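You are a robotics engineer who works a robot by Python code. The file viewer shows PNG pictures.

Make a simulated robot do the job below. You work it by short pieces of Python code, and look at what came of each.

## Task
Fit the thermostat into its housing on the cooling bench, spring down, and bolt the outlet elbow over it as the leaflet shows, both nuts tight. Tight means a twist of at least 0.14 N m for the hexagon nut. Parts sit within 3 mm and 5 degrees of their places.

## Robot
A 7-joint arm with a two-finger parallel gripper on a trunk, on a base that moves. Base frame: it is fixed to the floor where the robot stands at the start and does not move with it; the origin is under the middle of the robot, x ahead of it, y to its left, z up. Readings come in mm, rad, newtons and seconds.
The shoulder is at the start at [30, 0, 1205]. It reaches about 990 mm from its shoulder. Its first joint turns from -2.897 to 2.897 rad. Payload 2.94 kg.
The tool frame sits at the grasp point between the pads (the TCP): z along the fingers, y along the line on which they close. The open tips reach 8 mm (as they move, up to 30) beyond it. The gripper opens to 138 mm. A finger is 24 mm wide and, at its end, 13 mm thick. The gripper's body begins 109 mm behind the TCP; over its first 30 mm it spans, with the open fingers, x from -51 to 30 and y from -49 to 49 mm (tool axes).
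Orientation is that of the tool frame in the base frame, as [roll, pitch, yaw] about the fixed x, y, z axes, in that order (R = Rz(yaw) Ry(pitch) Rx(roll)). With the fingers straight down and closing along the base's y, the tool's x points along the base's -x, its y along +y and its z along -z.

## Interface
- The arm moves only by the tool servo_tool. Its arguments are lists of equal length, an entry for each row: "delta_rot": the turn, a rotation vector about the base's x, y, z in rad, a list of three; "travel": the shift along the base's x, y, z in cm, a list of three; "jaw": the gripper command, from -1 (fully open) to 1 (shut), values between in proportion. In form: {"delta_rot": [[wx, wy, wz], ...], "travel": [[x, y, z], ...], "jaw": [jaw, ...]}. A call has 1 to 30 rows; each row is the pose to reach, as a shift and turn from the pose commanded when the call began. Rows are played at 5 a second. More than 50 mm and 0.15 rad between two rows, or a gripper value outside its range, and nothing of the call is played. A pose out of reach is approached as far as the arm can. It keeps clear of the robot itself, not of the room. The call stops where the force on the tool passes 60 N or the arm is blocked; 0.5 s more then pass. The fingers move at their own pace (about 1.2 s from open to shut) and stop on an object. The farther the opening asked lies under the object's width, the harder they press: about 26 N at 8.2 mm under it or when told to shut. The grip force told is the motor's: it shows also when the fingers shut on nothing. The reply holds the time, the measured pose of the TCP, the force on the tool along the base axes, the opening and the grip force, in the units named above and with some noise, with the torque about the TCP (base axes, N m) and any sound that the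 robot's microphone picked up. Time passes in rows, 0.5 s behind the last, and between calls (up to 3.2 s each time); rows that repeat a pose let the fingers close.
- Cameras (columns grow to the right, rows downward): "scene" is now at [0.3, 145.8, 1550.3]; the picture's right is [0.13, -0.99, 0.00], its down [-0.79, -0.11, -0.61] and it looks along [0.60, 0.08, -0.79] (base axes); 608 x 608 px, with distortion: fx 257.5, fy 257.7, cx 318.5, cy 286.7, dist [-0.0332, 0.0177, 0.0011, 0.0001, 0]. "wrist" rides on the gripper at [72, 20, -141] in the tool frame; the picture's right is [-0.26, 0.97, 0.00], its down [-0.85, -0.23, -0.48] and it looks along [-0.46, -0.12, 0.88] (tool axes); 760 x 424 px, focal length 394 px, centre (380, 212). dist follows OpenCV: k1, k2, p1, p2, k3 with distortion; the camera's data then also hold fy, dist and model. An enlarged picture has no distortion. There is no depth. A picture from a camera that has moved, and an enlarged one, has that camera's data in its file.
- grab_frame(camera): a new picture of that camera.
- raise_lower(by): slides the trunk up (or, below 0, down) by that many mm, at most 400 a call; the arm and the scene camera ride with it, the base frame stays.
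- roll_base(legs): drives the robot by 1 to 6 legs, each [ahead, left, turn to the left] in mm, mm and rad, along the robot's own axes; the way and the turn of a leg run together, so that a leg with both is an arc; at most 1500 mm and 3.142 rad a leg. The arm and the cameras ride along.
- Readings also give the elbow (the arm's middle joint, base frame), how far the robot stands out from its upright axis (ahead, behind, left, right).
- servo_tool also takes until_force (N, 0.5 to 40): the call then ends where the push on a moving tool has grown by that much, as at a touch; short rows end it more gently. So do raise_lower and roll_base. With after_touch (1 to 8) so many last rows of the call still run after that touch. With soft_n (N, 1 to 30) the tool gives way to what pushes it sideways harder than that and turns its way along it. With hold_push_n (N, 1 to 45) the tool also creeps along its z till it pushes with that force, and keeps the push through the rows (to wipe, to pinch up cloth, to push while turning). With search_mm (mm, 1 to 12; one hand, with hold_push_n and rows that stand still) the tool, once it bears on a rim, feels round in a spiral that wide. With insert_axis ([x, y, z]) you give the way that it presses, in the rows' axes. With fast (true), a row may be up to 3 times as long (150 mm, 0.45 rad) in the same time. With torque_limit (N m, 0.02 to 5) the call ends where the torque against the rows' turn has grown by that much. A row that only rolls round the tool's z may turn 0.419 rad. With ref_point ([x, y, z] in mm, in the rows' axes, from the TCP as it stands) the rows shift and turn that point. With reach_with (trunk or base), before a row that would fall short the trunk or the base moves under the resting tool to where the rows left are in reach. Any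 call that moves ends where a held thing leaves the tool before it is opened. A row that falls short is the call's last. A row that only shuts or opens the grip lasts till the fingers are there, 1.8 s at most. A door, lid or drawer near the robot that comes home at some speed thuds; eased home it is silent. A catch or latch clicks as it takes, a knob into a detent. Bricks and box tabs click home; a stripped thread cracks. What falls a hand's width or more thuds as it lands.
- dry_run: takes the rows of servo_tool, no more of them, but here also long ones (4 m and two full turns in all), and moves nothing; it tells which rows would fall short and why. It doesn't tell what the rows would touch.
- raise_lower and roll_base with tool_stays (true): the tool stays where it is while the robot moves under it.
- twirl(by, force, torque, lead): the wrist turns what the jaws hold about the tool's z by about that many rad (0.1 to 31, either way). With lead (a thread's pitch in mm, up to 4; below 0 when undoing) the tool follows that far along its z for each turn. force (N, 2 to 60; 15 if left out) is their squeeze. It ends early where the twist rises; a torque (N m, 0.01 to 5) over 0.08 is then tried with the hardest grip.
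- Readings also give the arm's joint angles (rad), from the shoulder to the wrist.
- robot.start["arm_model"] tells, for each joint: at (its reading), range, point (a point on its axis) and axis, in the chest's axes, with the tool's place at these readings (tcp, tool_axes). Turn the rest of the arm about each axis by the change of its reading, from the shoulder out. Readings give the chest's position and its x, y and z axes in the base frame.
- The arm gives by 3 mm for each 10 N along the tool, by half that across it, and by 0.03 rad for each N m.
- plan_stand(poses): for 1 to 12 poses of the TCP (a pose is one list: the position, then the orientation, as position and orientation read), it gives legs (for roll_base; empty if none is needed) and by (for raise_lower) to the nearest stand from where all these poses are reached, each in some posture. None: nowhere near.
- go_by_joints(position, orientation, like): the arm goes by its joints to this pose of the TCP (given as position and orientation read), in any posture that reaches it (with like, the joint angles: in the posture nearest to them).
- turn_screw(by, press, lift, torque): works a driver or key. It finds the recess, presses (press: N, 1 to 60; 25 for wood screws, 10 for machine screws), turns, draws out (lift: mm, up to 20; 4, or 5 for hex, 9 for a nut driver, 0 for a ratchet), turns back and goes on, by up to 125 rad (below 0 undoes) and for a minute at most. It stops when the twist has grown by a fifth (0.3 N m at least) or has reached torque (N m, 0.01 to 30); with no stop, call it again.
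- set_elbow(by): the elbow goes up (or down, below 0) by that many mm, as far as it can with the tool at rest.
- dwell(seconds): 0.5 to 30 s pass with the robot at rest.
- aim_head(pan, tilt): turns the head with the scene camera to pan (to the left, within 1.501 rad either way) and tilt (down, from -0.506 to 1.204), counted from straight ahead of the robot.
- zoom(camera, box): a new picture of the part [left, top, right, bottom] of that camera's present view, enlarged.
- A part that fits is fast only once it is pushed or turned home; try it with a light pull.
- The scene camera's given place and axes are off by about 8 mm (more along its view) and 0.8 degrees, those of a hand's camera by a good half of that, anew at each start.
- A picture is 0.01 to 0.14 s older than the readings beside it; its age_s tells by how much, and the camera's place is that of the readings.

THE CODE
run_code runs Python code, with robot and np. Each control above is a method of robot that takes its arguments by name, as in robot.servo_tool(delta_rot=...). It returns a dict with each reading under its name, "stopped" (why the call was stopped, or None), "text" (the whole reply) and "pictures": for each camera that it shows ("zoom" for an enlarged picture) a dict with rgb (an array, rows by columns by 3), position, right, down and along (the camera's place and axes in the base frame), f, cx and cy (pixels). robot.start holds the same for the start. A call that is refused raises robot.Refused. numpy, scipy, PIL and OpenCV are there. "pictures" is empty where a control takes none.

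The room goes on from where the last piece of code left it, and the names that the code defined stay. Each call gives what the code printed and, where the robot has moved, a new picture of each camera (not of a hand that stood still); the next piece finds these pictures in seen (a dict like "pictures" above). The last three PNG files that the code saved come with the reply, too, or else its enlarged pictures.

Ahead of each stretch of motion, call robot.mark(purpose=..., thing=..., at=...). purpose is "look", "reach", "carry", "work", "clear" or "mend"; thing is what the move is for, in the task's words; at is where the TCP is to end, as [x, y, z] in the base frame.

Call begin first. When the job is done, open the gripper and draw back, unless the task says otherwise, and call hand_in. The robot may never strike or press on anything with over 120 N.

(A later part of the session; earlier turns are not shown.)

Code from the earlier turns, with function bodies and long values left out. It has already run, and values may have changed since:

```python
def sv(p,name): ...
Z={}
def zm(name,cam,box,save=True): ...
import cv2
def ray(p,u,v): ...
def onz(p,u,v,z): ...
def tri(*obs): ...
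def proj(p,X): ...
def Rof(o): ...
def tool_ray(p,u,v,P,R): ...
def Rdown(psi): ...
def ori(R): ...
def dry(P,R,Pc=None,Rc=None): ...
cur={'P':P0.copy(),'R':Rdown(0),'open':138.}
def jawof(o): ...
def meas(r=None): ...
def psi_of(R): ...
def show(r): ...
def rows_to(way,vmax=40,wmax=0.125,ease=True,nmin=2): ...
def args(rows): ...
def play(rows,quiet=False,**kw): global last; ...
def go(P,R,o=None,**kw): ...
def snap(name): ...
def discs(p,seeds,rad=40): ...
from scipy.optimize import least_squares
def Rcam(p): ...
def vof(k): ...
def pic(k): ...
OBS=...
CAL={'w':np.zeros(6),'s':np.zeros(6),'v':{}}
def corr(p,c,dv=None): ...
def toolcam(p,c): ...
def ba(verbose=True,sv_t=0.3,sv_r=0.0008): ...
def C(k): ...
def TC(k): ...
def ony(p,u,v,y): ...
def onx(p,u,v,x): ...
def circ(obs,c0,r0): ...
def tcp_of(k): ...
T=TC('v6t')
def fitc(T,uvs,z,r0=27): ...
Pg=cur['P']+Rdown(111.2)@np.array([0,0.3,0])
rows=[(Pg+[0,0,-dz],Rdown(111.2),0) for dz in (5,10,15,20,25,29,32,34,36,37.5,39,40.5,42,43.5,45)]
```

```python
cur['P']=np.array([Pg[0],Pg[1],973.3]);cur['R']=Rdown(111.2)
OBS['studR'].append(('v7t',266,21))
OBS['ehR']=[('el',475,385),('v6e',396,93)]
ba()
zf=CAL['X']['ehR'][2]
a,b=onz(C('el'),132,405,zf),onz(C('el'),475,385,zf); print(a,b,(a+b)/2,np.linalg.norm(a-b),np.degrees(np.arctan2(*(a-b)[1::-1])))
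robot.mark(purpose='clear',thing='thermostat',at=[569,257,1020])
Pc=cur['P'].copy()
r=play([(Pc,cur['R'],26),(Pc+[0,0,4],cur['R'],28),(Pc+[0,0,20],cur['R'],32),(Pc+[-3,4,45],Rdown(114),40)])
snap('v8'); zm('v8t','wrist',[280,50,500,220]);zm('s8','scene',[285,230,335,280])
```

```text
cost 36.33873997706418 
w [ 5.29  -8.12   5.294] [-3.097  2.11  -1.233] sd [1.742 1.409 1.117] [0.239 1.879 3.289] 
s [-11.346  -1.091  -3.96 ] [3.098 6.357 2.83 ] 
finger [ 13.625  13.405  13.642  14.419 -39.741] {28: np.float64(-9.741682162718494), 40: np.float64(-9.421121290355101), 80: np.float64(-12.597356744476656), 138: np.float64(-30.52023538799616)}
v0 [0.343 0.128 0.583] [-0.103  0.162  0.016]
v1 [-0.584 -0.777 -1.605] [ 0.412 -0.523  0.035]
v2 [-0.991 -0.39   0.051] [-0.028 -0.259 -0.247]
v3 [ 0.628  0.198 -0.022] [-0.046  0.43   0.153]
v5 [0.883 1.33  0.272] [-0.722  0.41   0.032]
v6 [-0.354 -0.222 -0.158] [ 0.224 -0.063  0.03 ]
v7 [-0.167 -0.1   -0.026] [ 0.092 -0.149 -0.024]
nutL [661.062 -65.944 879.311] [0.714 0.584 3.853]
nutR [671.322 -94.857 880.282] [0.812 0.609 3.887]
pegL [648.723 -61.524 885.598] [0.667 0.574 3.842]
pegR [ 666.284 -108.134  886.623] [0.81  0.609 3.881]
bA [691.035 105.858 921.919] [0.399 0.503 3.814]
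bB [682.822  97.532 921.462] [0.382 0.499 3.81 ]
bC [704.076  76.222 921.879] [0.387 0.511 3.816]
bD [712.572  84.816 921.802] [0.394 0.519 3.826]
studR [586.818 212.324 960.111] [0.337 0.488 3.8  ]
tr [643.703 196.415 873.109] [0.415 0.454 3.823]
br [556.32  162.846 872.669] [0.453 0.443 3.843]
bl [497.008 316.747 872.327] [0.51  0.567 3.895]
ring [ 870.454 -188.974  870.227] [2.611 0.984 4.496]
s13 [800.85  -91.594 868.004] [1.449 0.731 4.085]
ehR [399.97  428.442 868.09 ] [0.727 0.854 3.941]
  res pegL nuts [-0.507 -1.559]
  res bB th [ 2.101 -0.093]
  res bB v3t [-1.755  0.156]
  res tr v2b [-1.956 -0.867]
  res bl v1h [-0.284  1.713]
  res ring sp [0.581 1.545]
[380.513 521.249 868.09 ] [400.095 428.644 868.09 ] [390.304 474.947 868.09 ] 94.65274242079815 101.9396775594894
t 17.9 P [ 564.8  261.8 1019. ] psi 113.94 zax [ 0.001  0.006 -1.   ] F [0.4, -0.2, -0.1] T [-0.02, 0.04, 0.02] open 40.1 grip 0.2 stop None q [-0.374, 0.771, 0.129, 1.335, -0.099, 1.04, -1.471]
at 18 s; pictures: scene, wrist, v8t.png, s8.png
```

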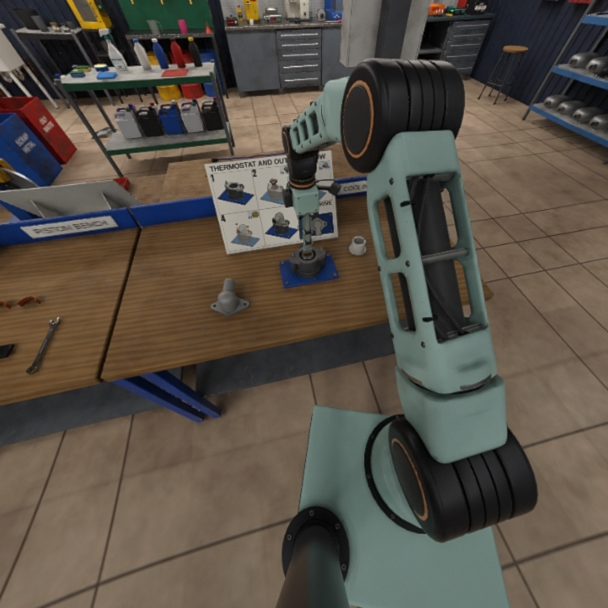

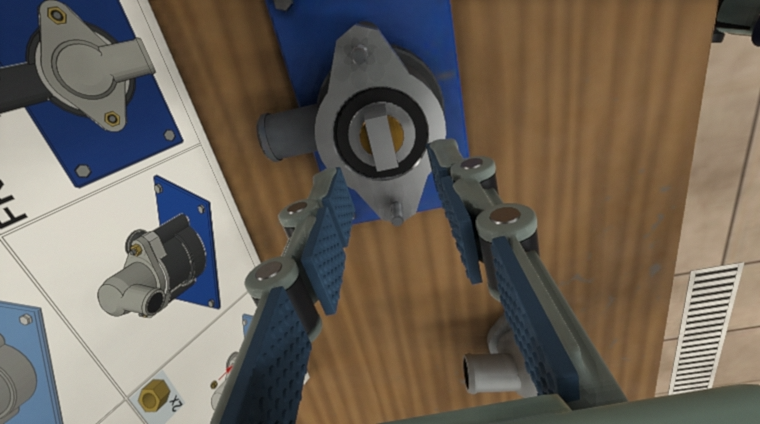

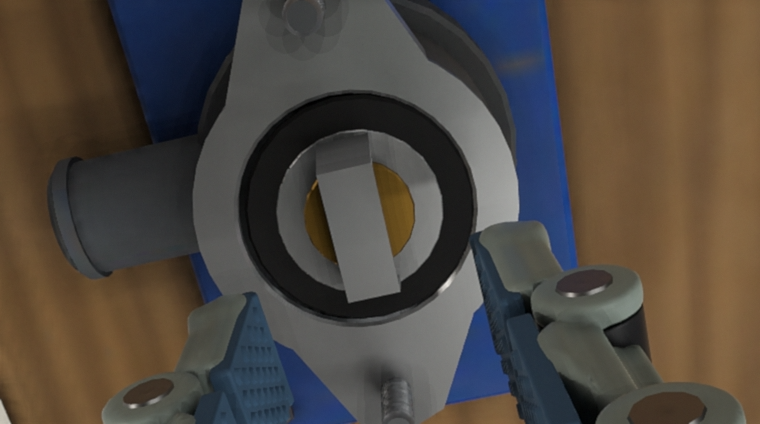

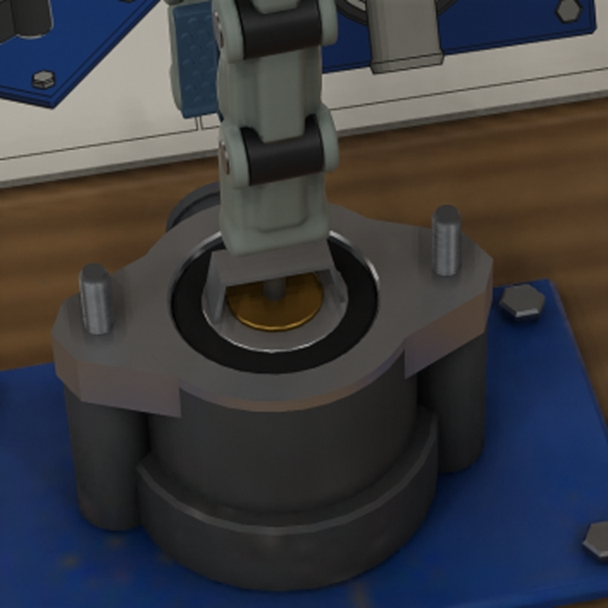

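```python
zm('v8L','wrist',[345,180,445,236]); zm('v8R','wrist',[310,25,410,81],save=False)
sv({'rgb':np.vstack([Z['v8R']['rgb'],Z['v8L']['rgb']])},'v8L.png')
robot.mark(purpose='reach',thing='outlet elbow',at=[390,475,915])
r=play(rows_to([([445,425,1010],Rdown(165),78)],vmax=35))
snap('v9'); print(tcp_of('v9')[0])
```

```text
t 20.9 P [ 444.4  425.3 1010.3] psi 164.76 zax [ 0.002 -0.001 -1.   ] F [-0.3, -0.6, 0.6] T [0.02, 0.02, -0.04] open 77.8 grip 0.0 stop None q [-0.585, 0.805, 0.351, 1.344, -0.291, 1.042, -1.894]
[ 444.743  424.648 1010.371]
at 21 s; pictures: scene, wrist, v8L.png
```

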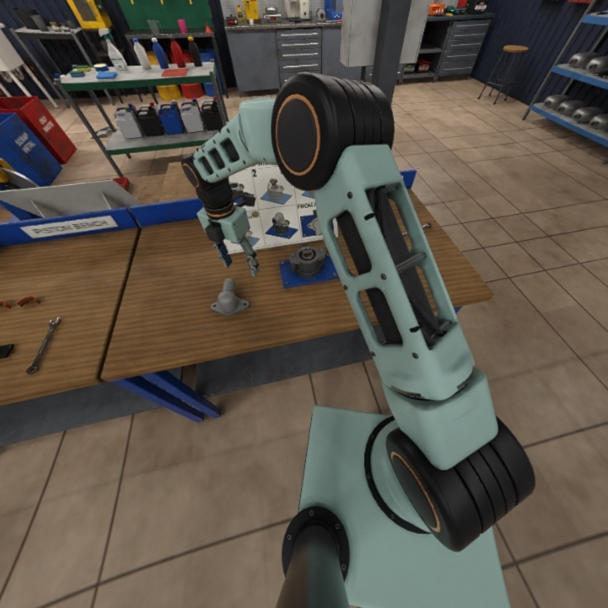

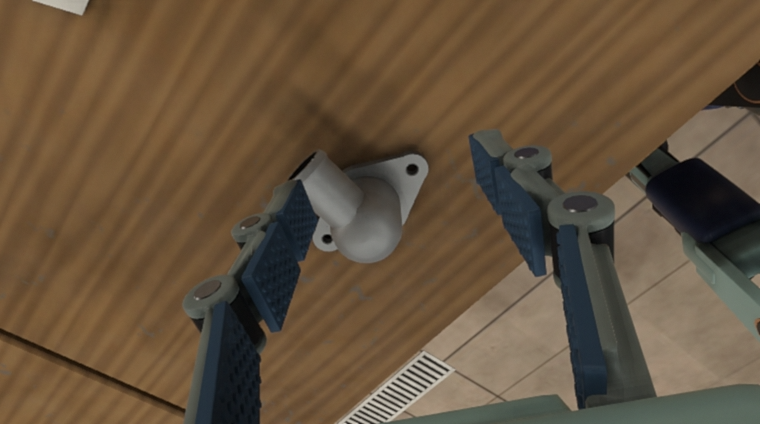

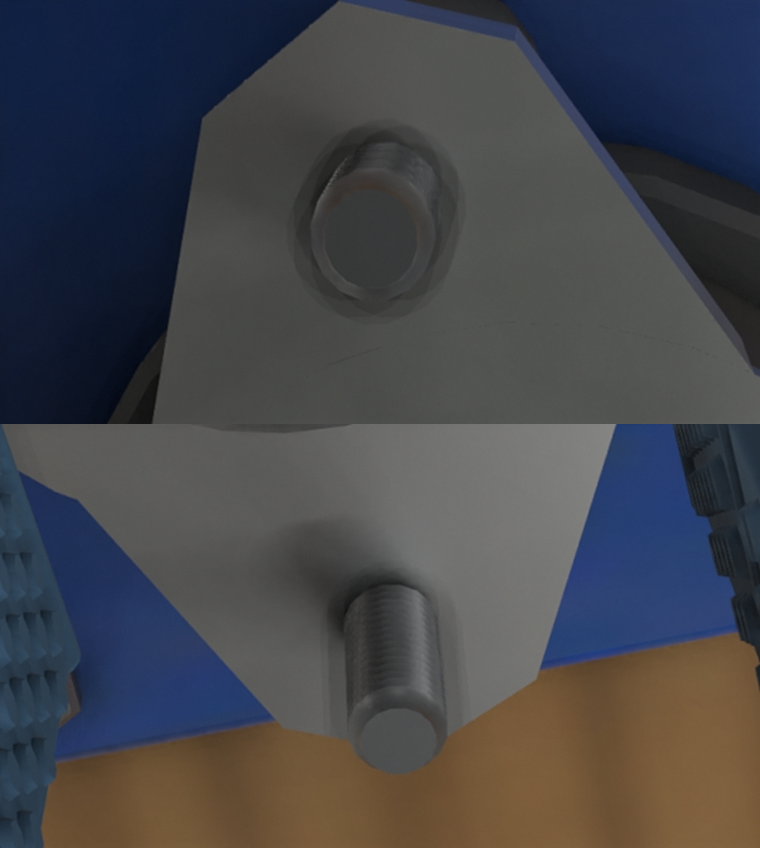

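```python
OBS['studR'].append(('v8R',371,238)); OBS['studL']=[('v8L',398,740-424),('ho',154,180)]
zm('v9e','wrist',[250,140,480,268]); sv(Z['el'],'a.png')
```

```text
at 21 s; pictures: v9e.png, a.png
```

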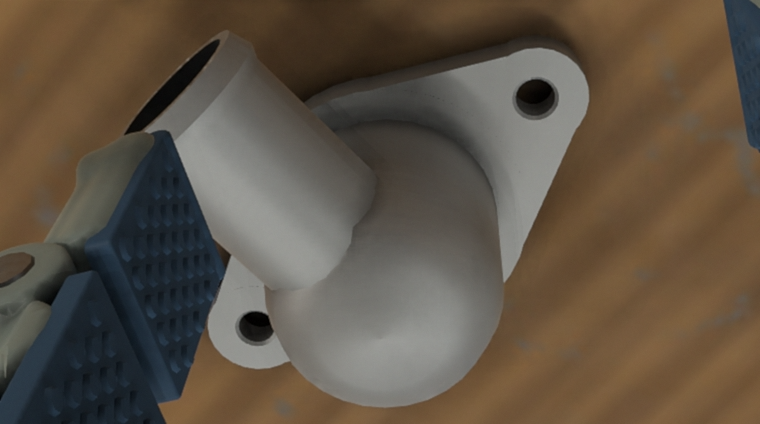

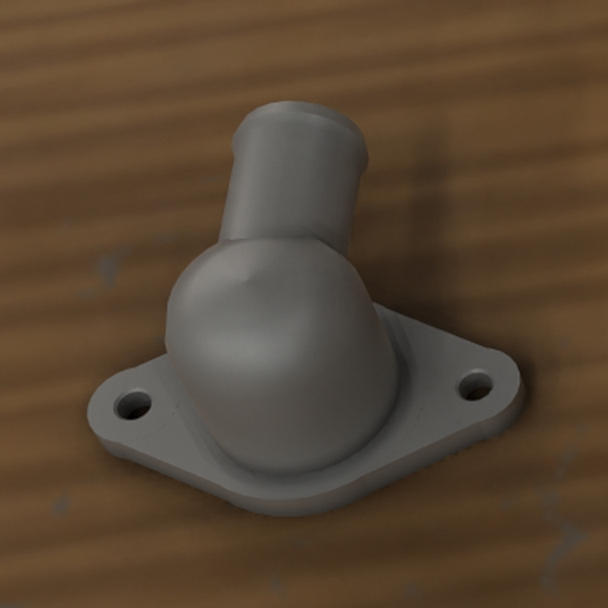

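```python
OBS['ehR'].append(('v9e',536,98)); OBS['ehL']=[('el',132,405),('v9e',256,328)]; OBS['etop']=[('el',249,274),('v9e',380,338)]
ba()
X=CAL['X']; a,b=X['ehL'],X['ehR']; ec=(a+b)/2; print(ec,np.linalg.norm(a-b),np.degrees(np.arctan2(*(a-b)[1::-1])))
a,b=X['studL'],X['studR']; print((a+b)/2,np.linalg.norm(a-b),np.degrees(np.arctan2(*(a-b)[1::-1])))
# silhouette rays: distance from the dome's axis and the height where nearest
def axd(p,u,v,c):
    o,d=ray(p,u,v); t=((c[:2]-o[:2])@d[:2])/(d[:2]@d[:2]); Q=o+t*d; return round(np.linalg.norm(Q[:2]-c[:2]),1),round(Q[2]-c[2],1)
print([axd(C('v9e'),u,v,ec) for u,v in [(496,205),(500,245),(503,285),(498,325),(265,290),(272,330)]])
print([axd(C('el'),u,v,ec) for u,v in [(167,350),(185,395),(205,435),(392,350),(375,310),(355,272)]])
print([np.linalg.norm(onz(C('v9e'),u,v,ec[2])[:2]-ec[:2]) for u,v in [(390,121),(450,138),(485,175)]],[np.linalg.norm(onz(C('el'),u,v,ec[2])[:2]-ec[:2]) for u,v in [(290,473),(380,430),(235,462)]])
print('hole dia',np.linalg.norm(onz(C('v9e'),513,98,ec[2])-onz(C('v9e'),559,98,ec[2])))
```

```text
cost 37.81073709722256 
w [ 5.604 -8.138  5.343] [-3.117  2.038 -1.219] sd [1.649 1.376 1.063] [0.232 1.859 3.265] 
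s [-11.796  -1.168  -4.233] [3.053 6.346 2.19 ] 
finger [ 13.714  13.412  13.721  14.425 -39.744] {28: np.float64(-9.649303681276711), 40: np.float64(-9.335856772394061), 80: np.float64(-12.516769291029604), 138: np.float64(-30.44360841265992)}
v0 [0.173 0.107 0.481] [-0.101  0.114  0.012]
v1 [-0.541 -0.741 -1.577] [ 0.405 -0.539  0.039]
v2 [-0.969 -0.377  0.026] [-0.036 -0.236 -0.257]
v3 [ 0.612  0.163 -0.024] [-0.027  0.443  0.141]
v5 [1.04  1.373 0.272] [-0.753  0.493  0.039]
v6 [-0.133 -0.078 -0.042] [0.173 0.068 0.059]
v7 [ 0.002 -0.039 -0.007] [0.035 0.001 0.002]
v8 [-0.385 -0.009 -0.035] [ 0.011 -0.3   -0.016]
v9 [-0.051 -0.201 -0.006] [ 0.089 -0.026 -0.027]
nutL [661.013 -66.054 879.019] [0.696 0.566 3.824]
nutR [671.272 -94.983 880.004] [0.787 0.591 3.855]
pegL [648.666 -61.632 885.32 ] [0.648 0.556 3.817]
pegR [ 666.226 -108.266  886.363] [0.781 0.592 3.85 ]
bA [691.069 105.9   921.533] [0.387 0.487 3.774]
bB [682.85   97.561 921.08 ] [0.371 0.485 3.772]
bC [704.128  76.228 921.489] [0.377 0.496 3.777]
bD [712.636  84.837 921.399] [0.384 0.503 3.785]
studR [586.789 212.493 959.733] [0.308 0.445 3.764]
tr [643.721 196.49  872.71 ] [0.4   0.432 3.779]
br [556.245 162.873 872.277] [0.436 0.43  3.799]
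bl [496.824 316.981 871.899] [0.449 0.465 3.83 ]
ring [ 870.615 -189.166  869.798] [2.508 0.971 4.368]
s13 [800.939 -91.714 867.601] [1.418 0.71  4.013]
ehR [399.59  428.799 867.717] [0.559 0.507 3.853]
studL [553.349 300.513 959.005] [0.377 0.53  3.783]
ehL [380.252 521.709 867.452] [0.689 0.795 3.93 ]
etop [391.142 474.423 924.931] [0.614 0.581 3.83 ]
  res pegL nuts [-0.522 -1.618]
  res bB th [ 2.099 -0.096]
  res bB v3t [-1.793  0.137]
  res tr v2b [-1.991 -0.886]
  res tr v5b [1.506 1.42 ]
  res bl v1h [-0.114  1.641]
  res ring sp [0.603 1.659]
[389.921 475.254 867.584] 94.90143186240653 101.75715608330567
[570.069 256.503 959.369] 94.16117578422546 110.80244628925313
[(np.float64(26.5), np.float64(-2.3)), (np.float64(26.6), np.float64(18.6)), (np.float64(26.5), np.float64(37.2)), (np.float64(24.8), np.float64(53.2)), (np.float64(25.6), np.float64(46.4)), (np.float64(22.4), np.float64(60.4))]
[(np.float64(25.5), np.float64(44.9)), (np.float64(27.1), np.float64(24.5)), (np.float64(27.7), np.float64(4.8)), (np.float64(26.4), np.float64(3.3)), (np.float64(26.6), np.float64(23.1)), (np.float64(26.0), np.float64(41.7))]
[np.float64(25.970306507561453), np.float64(26.21755268413275), np.float64(26.23535613098394)] [np.float64(25.336875026176973), np.float64(26.03722298607732), np.float64(26.173269424394896)]
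hole dia 10.809435297556636
at 21 s; pictures: none, as the robot has not moved
```

```python
Re=Rdown(191.8); Pe=np.r_[ec[:2],962]-4*Re[:,0]
r=go(Pe,Re,74,vmax=28)
snap('v10'); print(tcp_of('v10')[0]); zm('v10e','wrist',[260,50,520,195]);
```

```text
t 22.4 P [383.7 475.3 961.7] psi -168.14 zax [ 0.003 -0.007 -1.   ] F [0.6, 0.3, 0.4] T [0.0, 0.0, 0.0] open 74.8 grip 0.1 stop None q [-0.665, 0.892, 0.438, 1.368, -0.415, 0.976, -2.154]
[383.886 475.252 961.553]
at 22 s; pictures: scene, wrist, v10e.png
```

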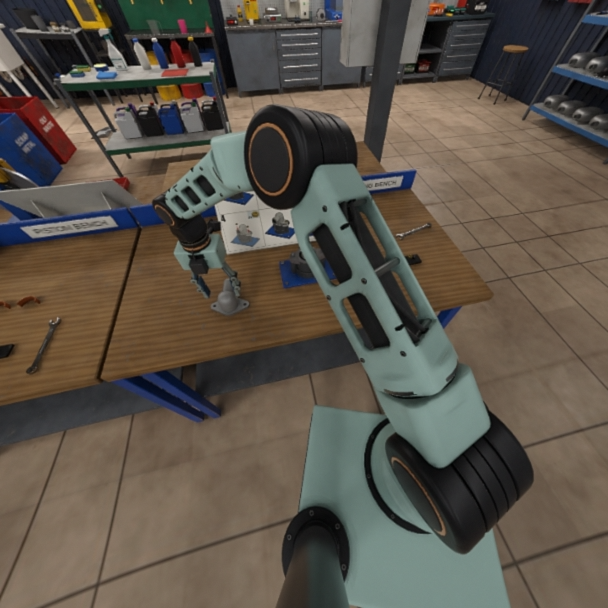

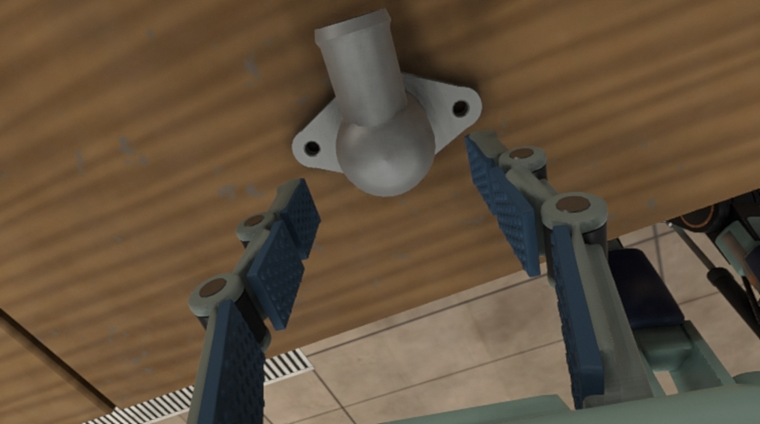

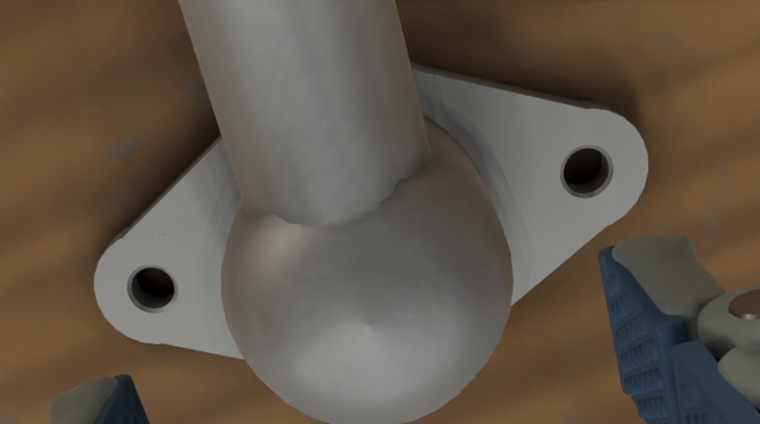

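```python
OBS['ehR'].append(('v10e',586.5,172)); OBS['ehL'].append(('v10e',153,289)); OBS['etop'].append(('v10e',368,324))
ba(verbose=True)
T=TC('v10e')
for z in (92,94,96):
    a,b=onz(T,153,289,z),onz(T,586.5,172,z); print(a,b,(a+b)/2,np.linalg.norm(a-b),np.degrees(np.arctan2(*(b-a)[1::-1])))
print(onz(T,368,324,37))
```

```text
cost 46.743387117665954 
w [ 5.354 -8.47   4.632] [-3.025  1.65  -0.617] sd [1.627 1.357 1.043] [0.224 1.84  3.215] 
s [-12.398  -2.109  -6.107] [3.711 7.077 0.237] 
finger [ 13.656  13.467  13.596  14.536 -39.717] {28: np.float64(-8.762931849204717), 40: np.float64(-8.421957480644567), 80: np.float64(-11.646218146798006), 138: np.float64(-29.67146689202198)}
v0 [-0.022 -0.023  0.431] [-0.088  0.062  0.029]
v1 [-0.67  -0.607 -1.48 ] [ 0.299 -0.707  0.058]
v10 [-0.266 -0.615  0.256] [ 0.51  -0.352 -0.035]
v2 [-1.173 -0.452 -0.   ] [-0.015 -0.256 -0.323]
v3 [ 0.531 -0.    -0.064] [0.063 0.45  0.095]
v5 [1.048 1.43  0.291] [-0.803  0.497  0.037]
v6 [-0.117  0.088  0.195] [0.079 0.123 0.011]
v7 [0.053 0.042 0.01 ] [-0.038  0.047  0.007]
v8 [-0.312  0.131 -0.026] [-0.085 -0.247 -0.005]
v9 [ 0.43   0.245 -0.19 ] [-0.088  0.288  0.095]
nutL [660.9   -66.282 878.439] [0.693 0.569 3.774]
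nutR [671.126 -95.21  879.541] [0.784 0.594 3.806]
pegL [648.534 -61.871 884.777] [0.647 0.56  3.771]
pegR [ 666.049 -108.493  885.968] [0.777 0.595 3.804]
bA [691.118 106.012 920.458] [0.387 0.483 3.713]
bB [682.899  97.64  920.021] [0.371 0.484 3.712]
bC [704.215  76.286 920.457] [0.376 0.494 3.717]
bD [712.732  84.922 920.345] [0.384 0.501 3.724]
studR [586.699 212.619 958.65 ] [0.306 0.436 3.701]
tr [643.729 196.646 871.593] [0.4   0.427 3.714]
br [556.125 162.94  870.882] [0.44  0.428 3.736]
bl [496.386 317.474 870.165] [0.431 0.423 3.745]
ring [ 870.828 -189.253  869.168] [2.505 0.973 4.301]
s13 [801.104 -91.804 866.839] [1.416 0.712 3.951]
ehR [398.534 429.657 865.715] [0.478 0.369 3.743]
studL [553.104 301.042 957.505] [0.372 0.506 3.717]
ehL [379.2   522.796 865.244] [0.585 0.586 3.808]
etop [389.971 475.729 922.854] [0.534 0.414 3.732]
  res pegL nuts [-0.684 -1.938]
  res bB th [ 2.233 -0.019]
  res bB v3t [-1.846  0.098]
  res studR ho [1.54  0.624]
  res tr v2b [-2.013 -0.962]
  res tr v5b [1.594 1.515]
  res ring sp [0.709 2.199]
[  5.707 -47.142  92.   ] [ 5.581 46.009 92.   ] [ 5.644 -0.566 92.   ] 93.15053321212115 90.07742525967977
[  5.141 -47.683  94.   ] [ 5.014 46.261 94.   ] [ 5.078 -0.711 94.   ] 93.9442216183952 90.07742525967976
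[  4.576 -48.224  96.   ] [ 4.448 46.514 96.   ] [ 4.512 -0.855 96.   ] 94.73791002466922 90.07742525967977
[ 6.087 -0.078 37.   ]
at 22 s; pictures: none, as the robot has not moved
```

```python
Pg=cur['P']+Re@np.array([0.8,-0.5,45])
rows=rows_to([(Pg,Re,68)],vmax=16)
rows+=[(Pg,Re,66),(Pg,Re,40),(Pg,Re,30),(Pg,Re,30)]
r=play(rows)
snap('v11'); print(tcp_of('v11')[0]); zm('v11e','wrist',[250,70,550,237]); zm('s11','scene',[195,260,265,330])
```

```text
t 25.0 P [383.9 477.3 916.6] psi -168.14 zax [-0.001 -0.003 -1.   ] F [0.3, -0.4, 0.1] T [0.03, 0.0, 0.02] open 52.9 grip 25.7 stop None q [-0.689, 0.969, 0.398, 1.36, -0.421, 0.901, -2.15]
[385.096 476.955 918.016]
at 25 s; pictures: scene, wrist, v11e.png, s11.png
```

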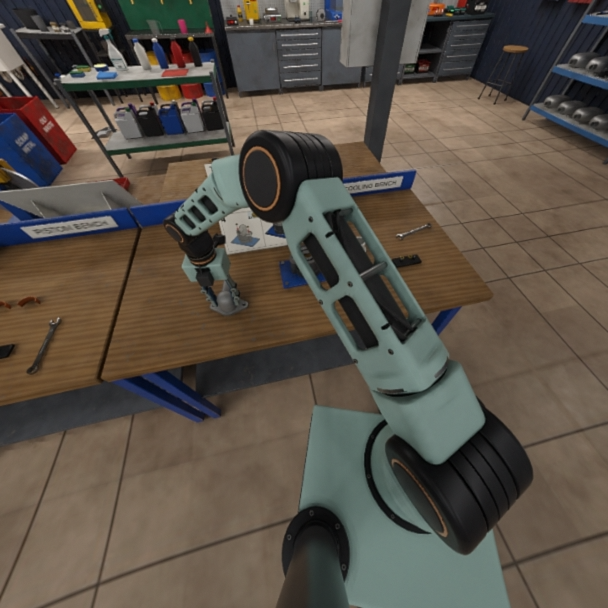

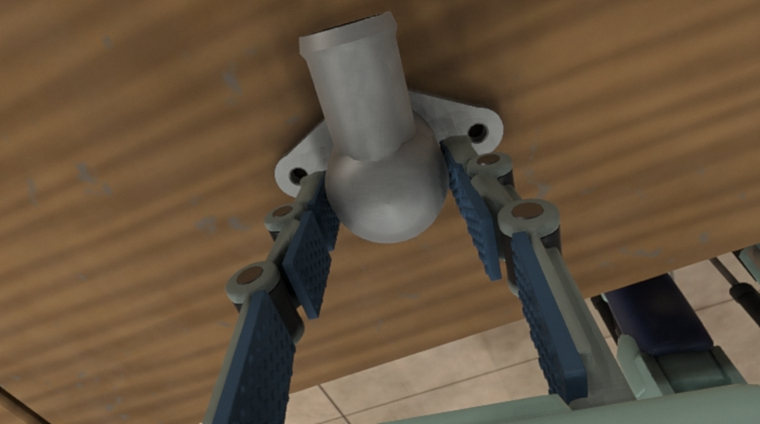

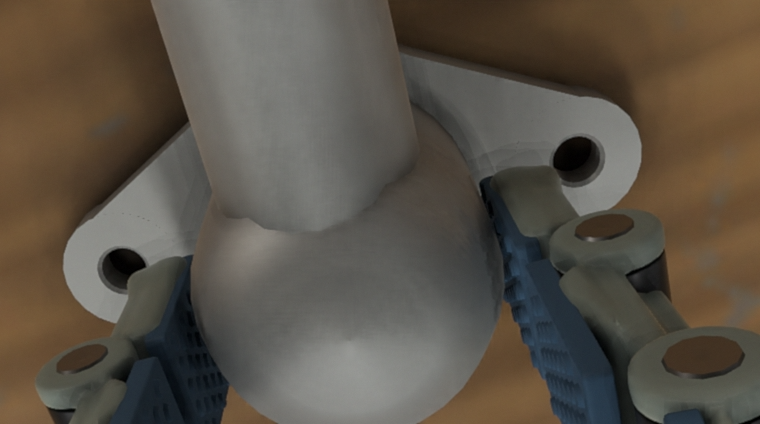

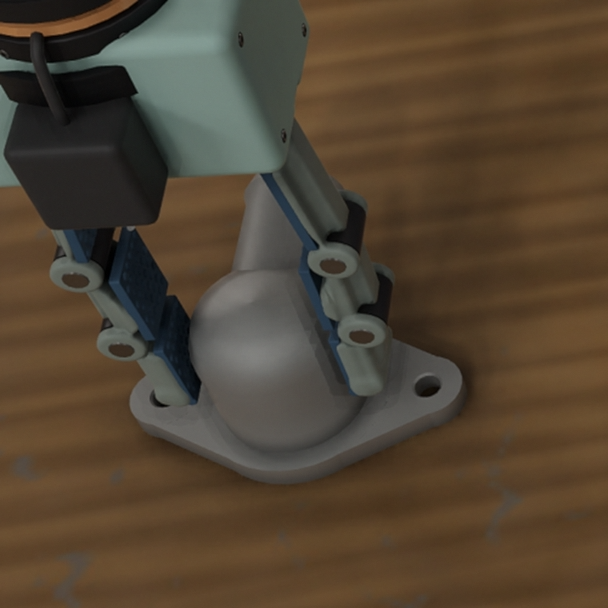

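```python
T=TC('v11e')
for z in (48,49,50):
    a,b=onz(T,123,270,z),onz(T,579,161,z); print(a,b,(a+b)/2,np.linalg.norm(a-b),np.degrees(np.arctan2(*(b-a)[1::-1])))
robot.mark(purpose='carry',thing='outlet elbow',at=[573,258,997])
Pg=cur['P'].copy(); Rh=Rdown(21.0)
Ph=np.array([569.6,256.8,1032])-4.3*Rh[:,0]
rows=[(Pg+[0,0,dz],Re,30) for dz in (5,16)]
save=dict(cur); cur['P']=rows[-1][0]
rows2=rows_to([(Pg+[5,-6,50],Rdown(183),30),([450,400,1025],Rdown(125),30),([530,305,1040],Rdown(60),30),(Ph,Rh,30)],vmax=30,wmax=0.135)
cur.update(save); print(len(rows+rows2))
print(robot.dry_run(**args(rows+rows2))['text'])
r=play(rows+rows2)
snap('v12'); print(tcp_of('v12')[0]); zm('v12e','wrist',[250,70,550,237]); zm('s12','scene',[270,210,350,290])
```

```text
[  5.883 -47.404  48.   ] [ 3.729 46.867 48.   ] [ 4.806 -0.268 48.   ] 94.29540306256128 91.30920075303821
[  5.536 -47.738  49.   ] [ 3.37  47.027 49.   ] [ 4.453 -0.356 49.   ] 94.78979976652639 91.30920075303821
[  5.189 -48.073  50.   ] [ 3.012 47.187 50.   ] [ 4.101 -0.443 50.   ] 95.2841964704915 91.30920075303821
27
every row is in reach
t 30.8 P [ 573.6  259.  1033.5] psi 21.00 zax [ 0.001 -0.005 -1.   ] F [-0.2, 0.6, -3.5] T [0.0, -0.04, -0.03] open 52.9 grip 26.0 stop None q [-0.593, 0.784, -0.244, 1.283, 0.188, 1.1, -0.035]
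[ 572.644  259.541 1032.689]
at 31 s; pictures: scene, wrist, v12e.png, s12.png
```

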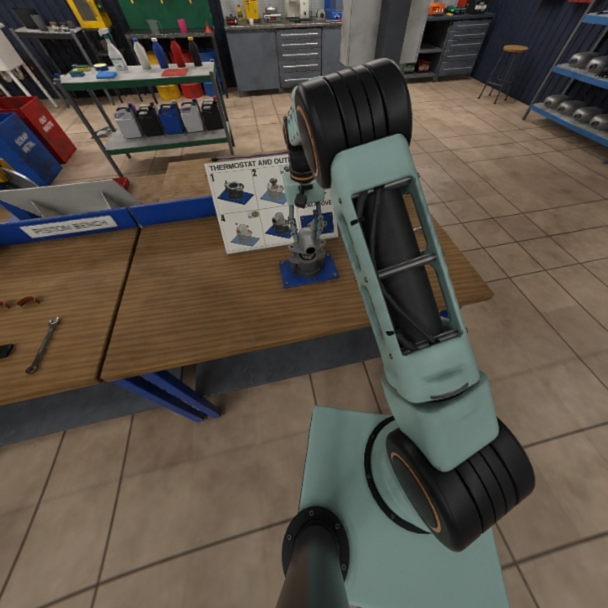

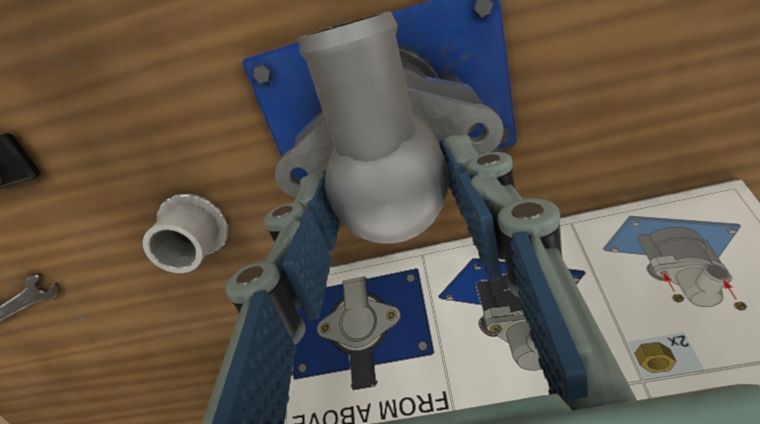

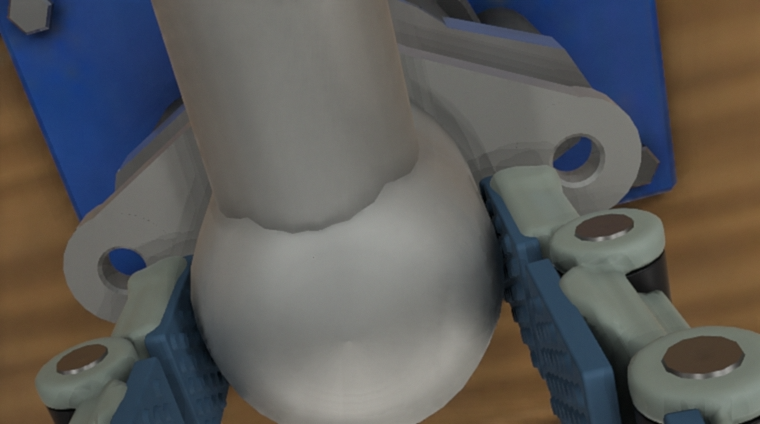

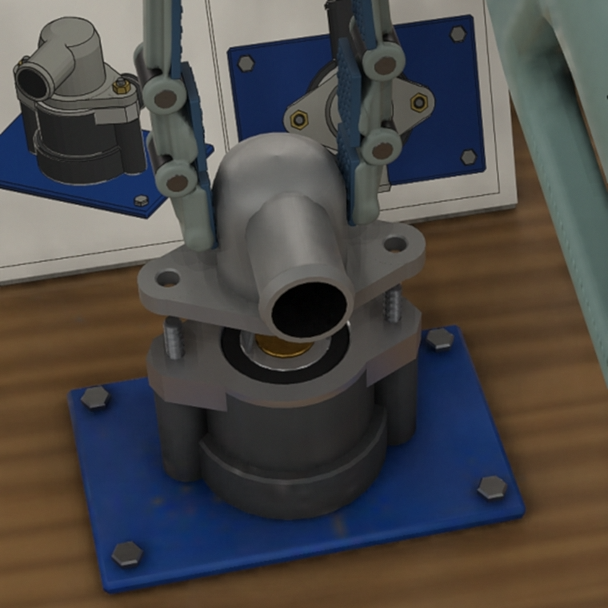

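```python
zm('v12a','wrist',[215,48,315,104],save=False); zm('v12b','wrist',[430,0,530,56],save=False)
sv({'rgb':np.vstack([Z['v12a']['rgb'],Z['v12b']['rgb']])},'a.png')
zm('s12L','scene',[282,238,308,264]);zm('s12R','scene',[308,234,334,260])
```

```text
at 31 s; pictures: a.png, s12L.png, s12R.png
```

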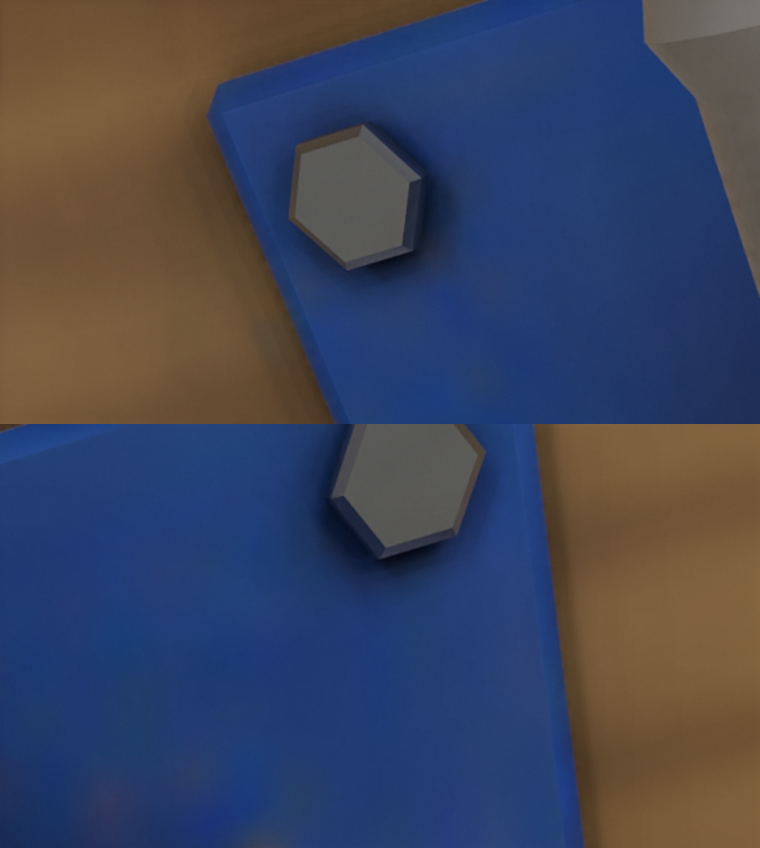

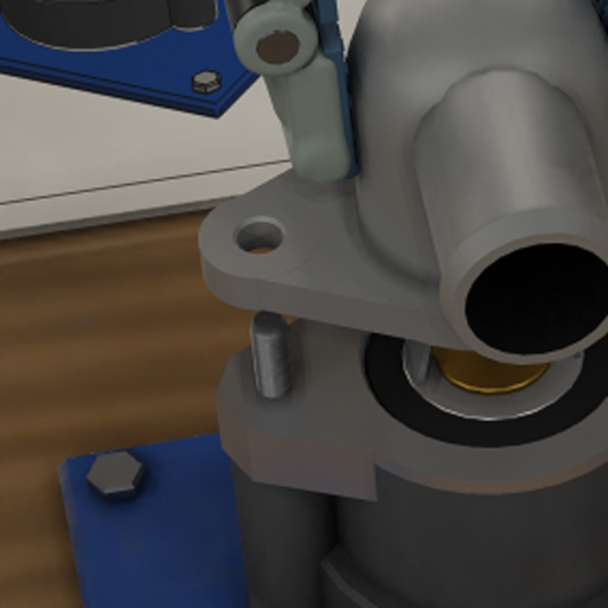

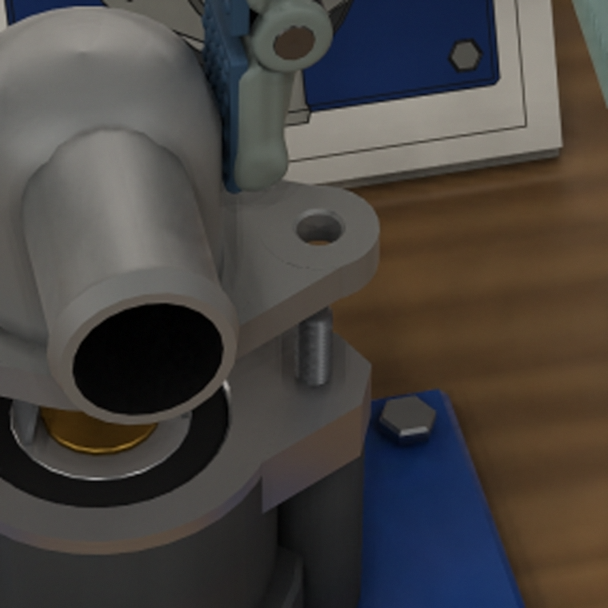

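```python
OBS['br'].append(('v12a',352,198)); OBS['bl'].append(('v12b',410,476-424))
ba(verbose=True)
X=CAL['X']; print('studs',X['studL'],X['studR'])
p=C('v12e'); Tt=TC('v12e')
# holes in the base frame through this view
hs=[]
for uv in [(123,270),(579,161)]:
    o,d=ray(Tt,*uv); t=(47.8-o[2])/d[2]; o2,d2=ray(p,*uv); hs.append(o2+t*d2)
print('holes (R,L)',hs,(hs[0]+hs[1])/2,np.degrees(np.arctan2(*(hs[1]-hs[0])[1::-1])))
print('stud mid',(X['studL']+X['studR'])/2,np.degrees(np.arctan2(*(X['studL']-X['studR'])[1::-1])))
zz=hs[0][2]
print('scene holes',onz(C('s12R'),320,227,zz),onz(C('s12L'),259,235,zz),'scene studL',onz(C('s12L'),268,322,X['studL'][2]),'tr',onz(C('s12R'),408,414,X['tr'][2]),X['tr'])
```

```text
cost 49.47356619954575 
w [ 5.01  -8.803  3.907] [-2.986  1.675 -0.647] sd [1.518 1.068 0.94 ] [0.221 1.792 3.219] 
s [-10.732  -2.666  -5.823] [3.985 8.552 0.38 ] 
finger [ 13.66   13.433  13.577  14.515 -39.691] {28: np.float64(-8.954247294688304), 40: np.float64(-8.562512533225947), 80: np.float64(-11.774094128589988), 138: np.float64(-29.80157940994084)}
v0 [0.025 0.033 0.568] [-0.131  0.084  0.037]
v1 [-0.558 -0.39  -1.666] [ 0.254 -0.665  0.025]
v10 [-0.221 -0.641  0.246] [ 0.524 -0.307 -0.039]
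v12 [-0.47  -0.18   0.372] [ 0.062 -0.183  0.105]
v2 [-1.175 -0.489 -0.057] [ 0.002 -0.25  -0.349]
v3 [ 0.557 -0.106 -0.108] [0.138 0.497 0.084]
v5 [1.13  1.624 0.208] [-0.918  0.533  0.082]
v6 [-0.061  0.113  0.042] [ 0.055  0.159 -0.069]
v7 [0.083 0.06  0.015] [-0.054  0.072  0.012]
v8 [-0.297  0.179 -0.016] [-0.12  -0.232 -0.008]
v9 [ 0.422  0.207 -0.191] [-0.072  0.284  0.084]
nutL [661.208 -66.146 878.019] [0.658 0.439 3.77 ]
nutR [671.473 -95.097 879.099] [0.751 0.451 3.802]
pegL [648.822 -61.733 884.358] [0.616 0.434 3.768]
pegR [ 666.403 -108.396  885.509] [0.748 0.447 3.801]
bA [691.194 106.187 920.415] [0.302 0.365 3.719]
bB [682.979  97.814 919.961] [0.289 0.37  3.718]
bC [704.313  76.457 920.405] [0.294 0.364 3.723]
bD [712.83   85.098 920.308] [0.299 0.37  3.73 ]
studR [586.72  212.742 958.619] [0.222 0.321 3.708]
tr [643.796 196.836 871.616] [0.272 0.31  3.721]
br [555.822 163.23  870.24 ] [0.289 0.307 3.71 ]
bl [496.5   317.597 870.189] [0.271 0.318 3.74 ]
ring [ 871.368 -189.177  868.92 ] [2.453 0.733 4.3  ]
s13 [801.526 -91.661 866.556] [1.352 0.531 3.946]
ehR [398.489 429.8   865.651] [0.369 0.333 3.741]
studL [553.062 301.224 957.421] [0.277 0.447 3.722]
ehL [379.108 522.933 865.289] [0.472 0.541 3.808]
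etop [389.864 475.846 922.779] [0.426 0.382 3.732]
  res pegL nuts [-0.72  -1.961]
  res bB th [ 2.255 -0.111]
  res bB v3t [-1.926  0.078]
  res studR ho [1.641 0.364]
  res tr v2b [-2.048 -0.85 ]
  res br wth [-0.096 -1.88 ]
  res bl v1h [-0.055  1.543]
  res ring sp [0.719 2.099]
studs [553.062 301.224 957.421] [586.72  212.742 958.619]
holes (R,L) [array([584.289, 212.758, 985.184]), array([552.48 , 301.458, 984.833])] [568.384 257.108 985.008] 109.72855803188992
stud mid [569.891 256.983 958.02 ] 110.82660930165679
scene holes [583.376 211.856 985.184] [550.546 300.665 985.184] scene studL [553.118 301.553 957.421] tr [642.563 197.006 871.616] [643.796 196.836 871.616]
at 31 s; pictures: none, as the robot has not moved
```

```python
Rh=Rdown(22.1); Pg=cur['P']+np.array([1.6,0.1,0])
rows=[(Pg+[0,0,-dz],Rh,30) for dz in (3,7,11,14,16,18,19.5,21,23,25,28,31,33.5,35.5,37,38.5,40,41.5,43,44.5)]
r=play(rows,until_force=6)
snap('v13'); print(tcp_of('v13')[0]); zm('v13e','wrist',[250,70,550,237]); zm('s13','scene',[280,220,340,280])
```

```text
time: 34.7
position: [574.7, 260.4, 997.5]
orientation: [3.139, 0.003, -2.755]
contact_force: [-0.2, 0.0, -0.2]
torque: [-0.05, 0.03, 0.01]
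opening: 52.9
grip_force: 26.4
joint angles: [-0.579, 0.831, -0.225, 1.304, 0.195, 1.028, -0.063]
elbow: [276.2, 148.3, 1419.6]
joints allow a turn about the tool's z of: [3.491, -3.491]
trunk travel left (down, up): [-423.0, 31.0]
robot x, y, heading: [1.0, -1.8, -0.005]
stands out: [627.0, 283.0, 315.0, 283.0]
chest position: [-0.7, 0.0, 1202.8]
chest axes: [[1.0, 0.0, 0.0001], [0.0, 1.0, 0.0], [-0.0001, 0.0, 1.0]]
head pan, tilt: [0.133, 0.916]
stopped in row 17: the force on the tool changed by as much as was asked; the commanded pose now lies on the row's line, as far along as the tool got
t 34.7 P [574.7 260.4 997.5] psi 22.15 zax [ 0.002  0.004 -1.   ] F [-0.2, 0.0, -0.2] T [-0.05, 0.03, 0.01] open 52.9 grip 26.4 stop stopped in row 17: the force on the tool changed by as much as was asked; the commanded pose now lies on the row's line, as far along as the tool got q [-0.579, 0.831, -0.225, 1.304, 0.195, 1.028, -0.063]
[574.599 258.981 997.843]
at 35 s; pictures: scene, wrist, v13e.png, s13.png
```

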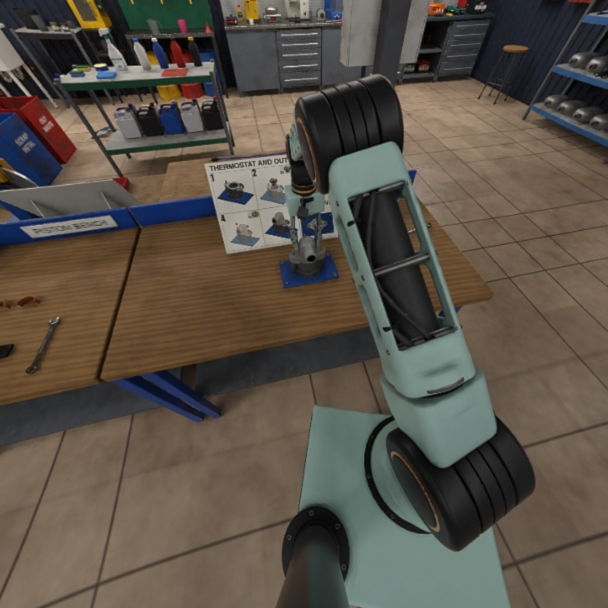

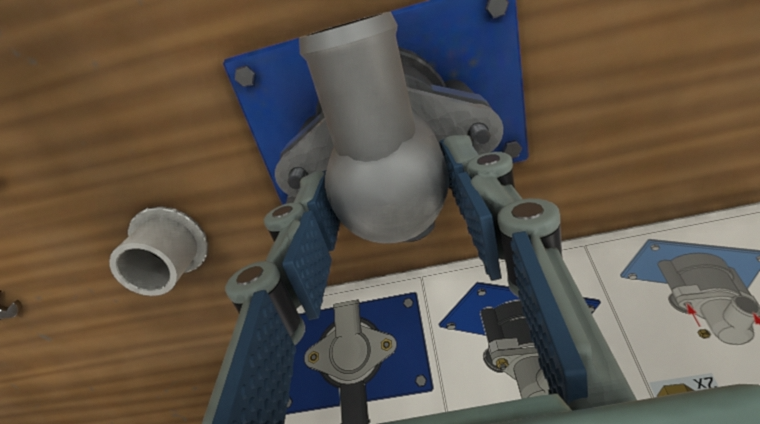

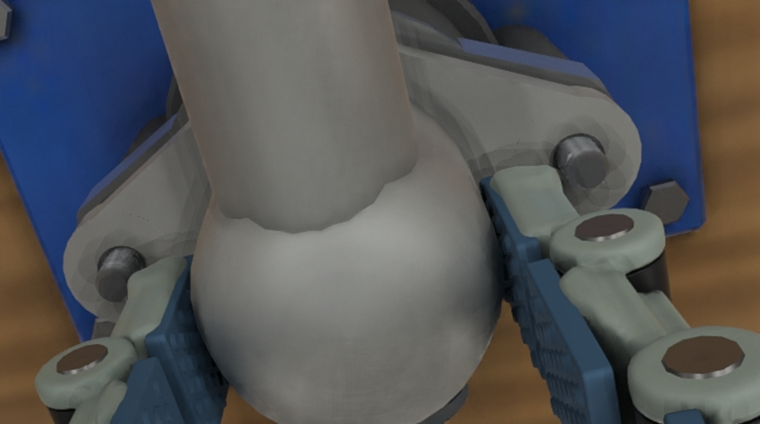

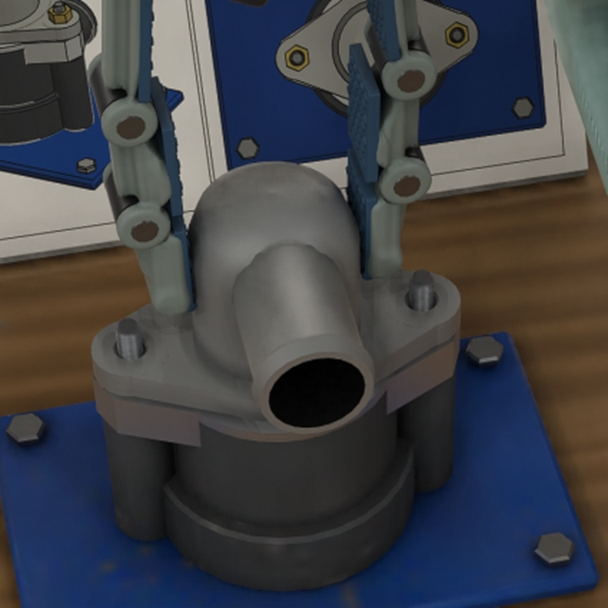

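```python
zm('s13a','scene',[284,245,310,271]);zm('s13b','scene',[305,240,331,266])
cv2.imwrite('a.png',cv2.resize(Z['v1n']['rgb'][130:360,190:540,::-1],None,fx=3,fy=3,interpolation=cv2.INTER_CUBIC))
```

```text
at 35 s; pictures: s13a.png, s13b.png, a.png
```

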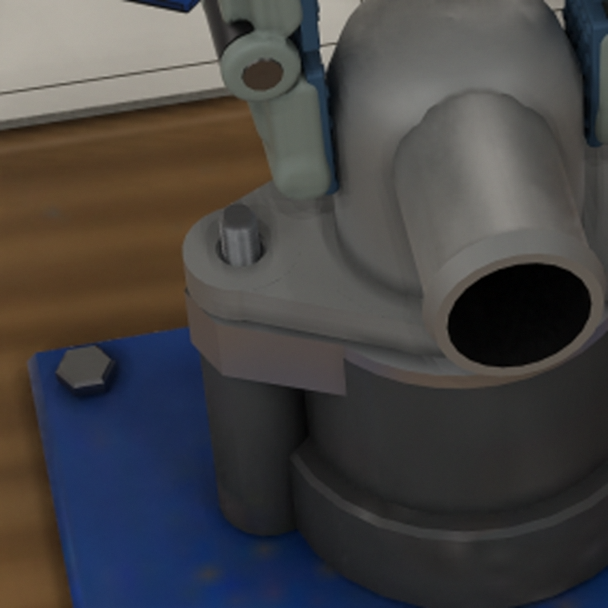

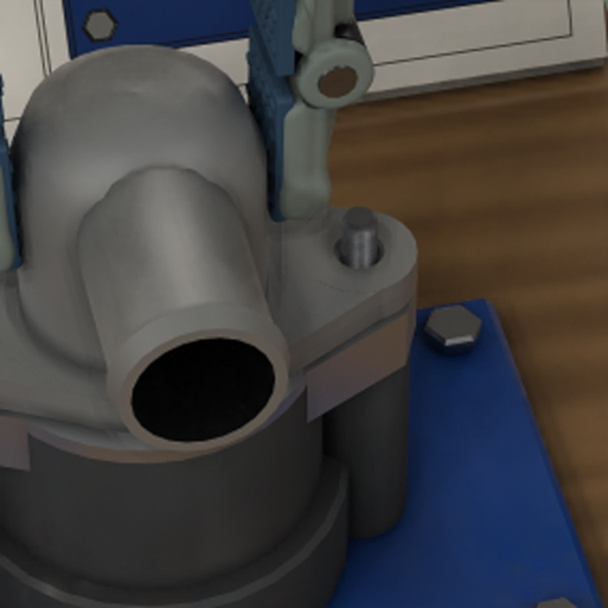

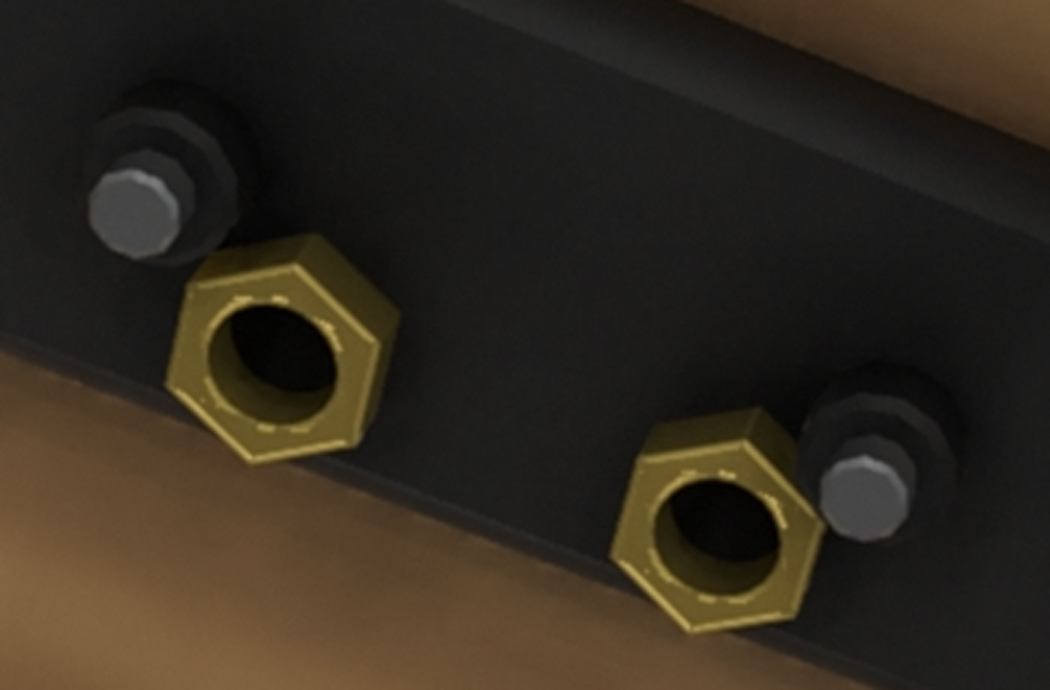

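```python
X=CAL['X']; p=C('v1n')
def hexfit(pts):
    pts=np.array(pts); c=pts.mean(0); d=pts[:,:2]-c[:2]; a=np.arctan2(d[:,1],d[:,0])
    return c,np.linalg.norm(d,axis=1).mean(),np.degrees(np.angle(np.exp(6j*a).sum())/6)%60
cv=lambda u,v:(190+u/3,130+v/3)
hR=[onz(p,*cv(*uv),X['nutR'][2]) for uv in [(297,263),(381,342),(359,444),(251,465),(166,387),(190,286)]]
hL=[onz(p,*cv(*uv),X['nutL'][2]) for uv in [(745,438),(825,522),(799,617),(692,633),(611,553),(639,455)]]
for h_,n_,pg in((hL,'nutL','pegL'),(hR,'nutR','pegR')):
    c,rr,a=hexfit(h_); d=X[pg]-c; print(n_,c,rr,'corner dir',a,'peg dir',np.degrees(np.arctan2(d[1],d[0])),np.linalg.norm(d[:2]))
print('bore',np.linalg.norm(onz(p,*cv(207,362),879)-onz(p,*cv(338,367),879)),'peg top dia',np.linalg.norm(onz(p,*cv(89,212),885)-onz(p,*cv(180,214),885)),'peg base dia',np.linalg.norm(onz(p,*cv(804,460),879)-onz(p,*cv(950,465),879)))
o,d=ray(p,*cv(316,235)); c=hR[0]; t=((c[:2]-o[:2])@d[:2])/(d[:2]@d[:2]); print('nut height',c[2]-(o+t*d)[2])
print('stud above flange', onz(C('s13a'),237,215,958),onz(C('s13a'),240,247,949))
```

```text
nutL [660.78  -65.891 878.019] 7.552181751457256 corner dir 24.177693628903793 peg dir 160.82560576409804 12.660455447697423
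nutR [671.558 -95.097 879.099] 7.516836397539962 corner dir 25.968646454536408 peg dir -111.18806255854258 14.262594029774222
bore 8.737709586543028 peg top dia 5.906311710847271 peg base dia 9.830894936490319
nut height 5.596156520172599
stud above flange [553.059 301.49  958.   ] [552.505 301.458 949.   ]
at 35 s; pictures: none, as the robot has not moved
```

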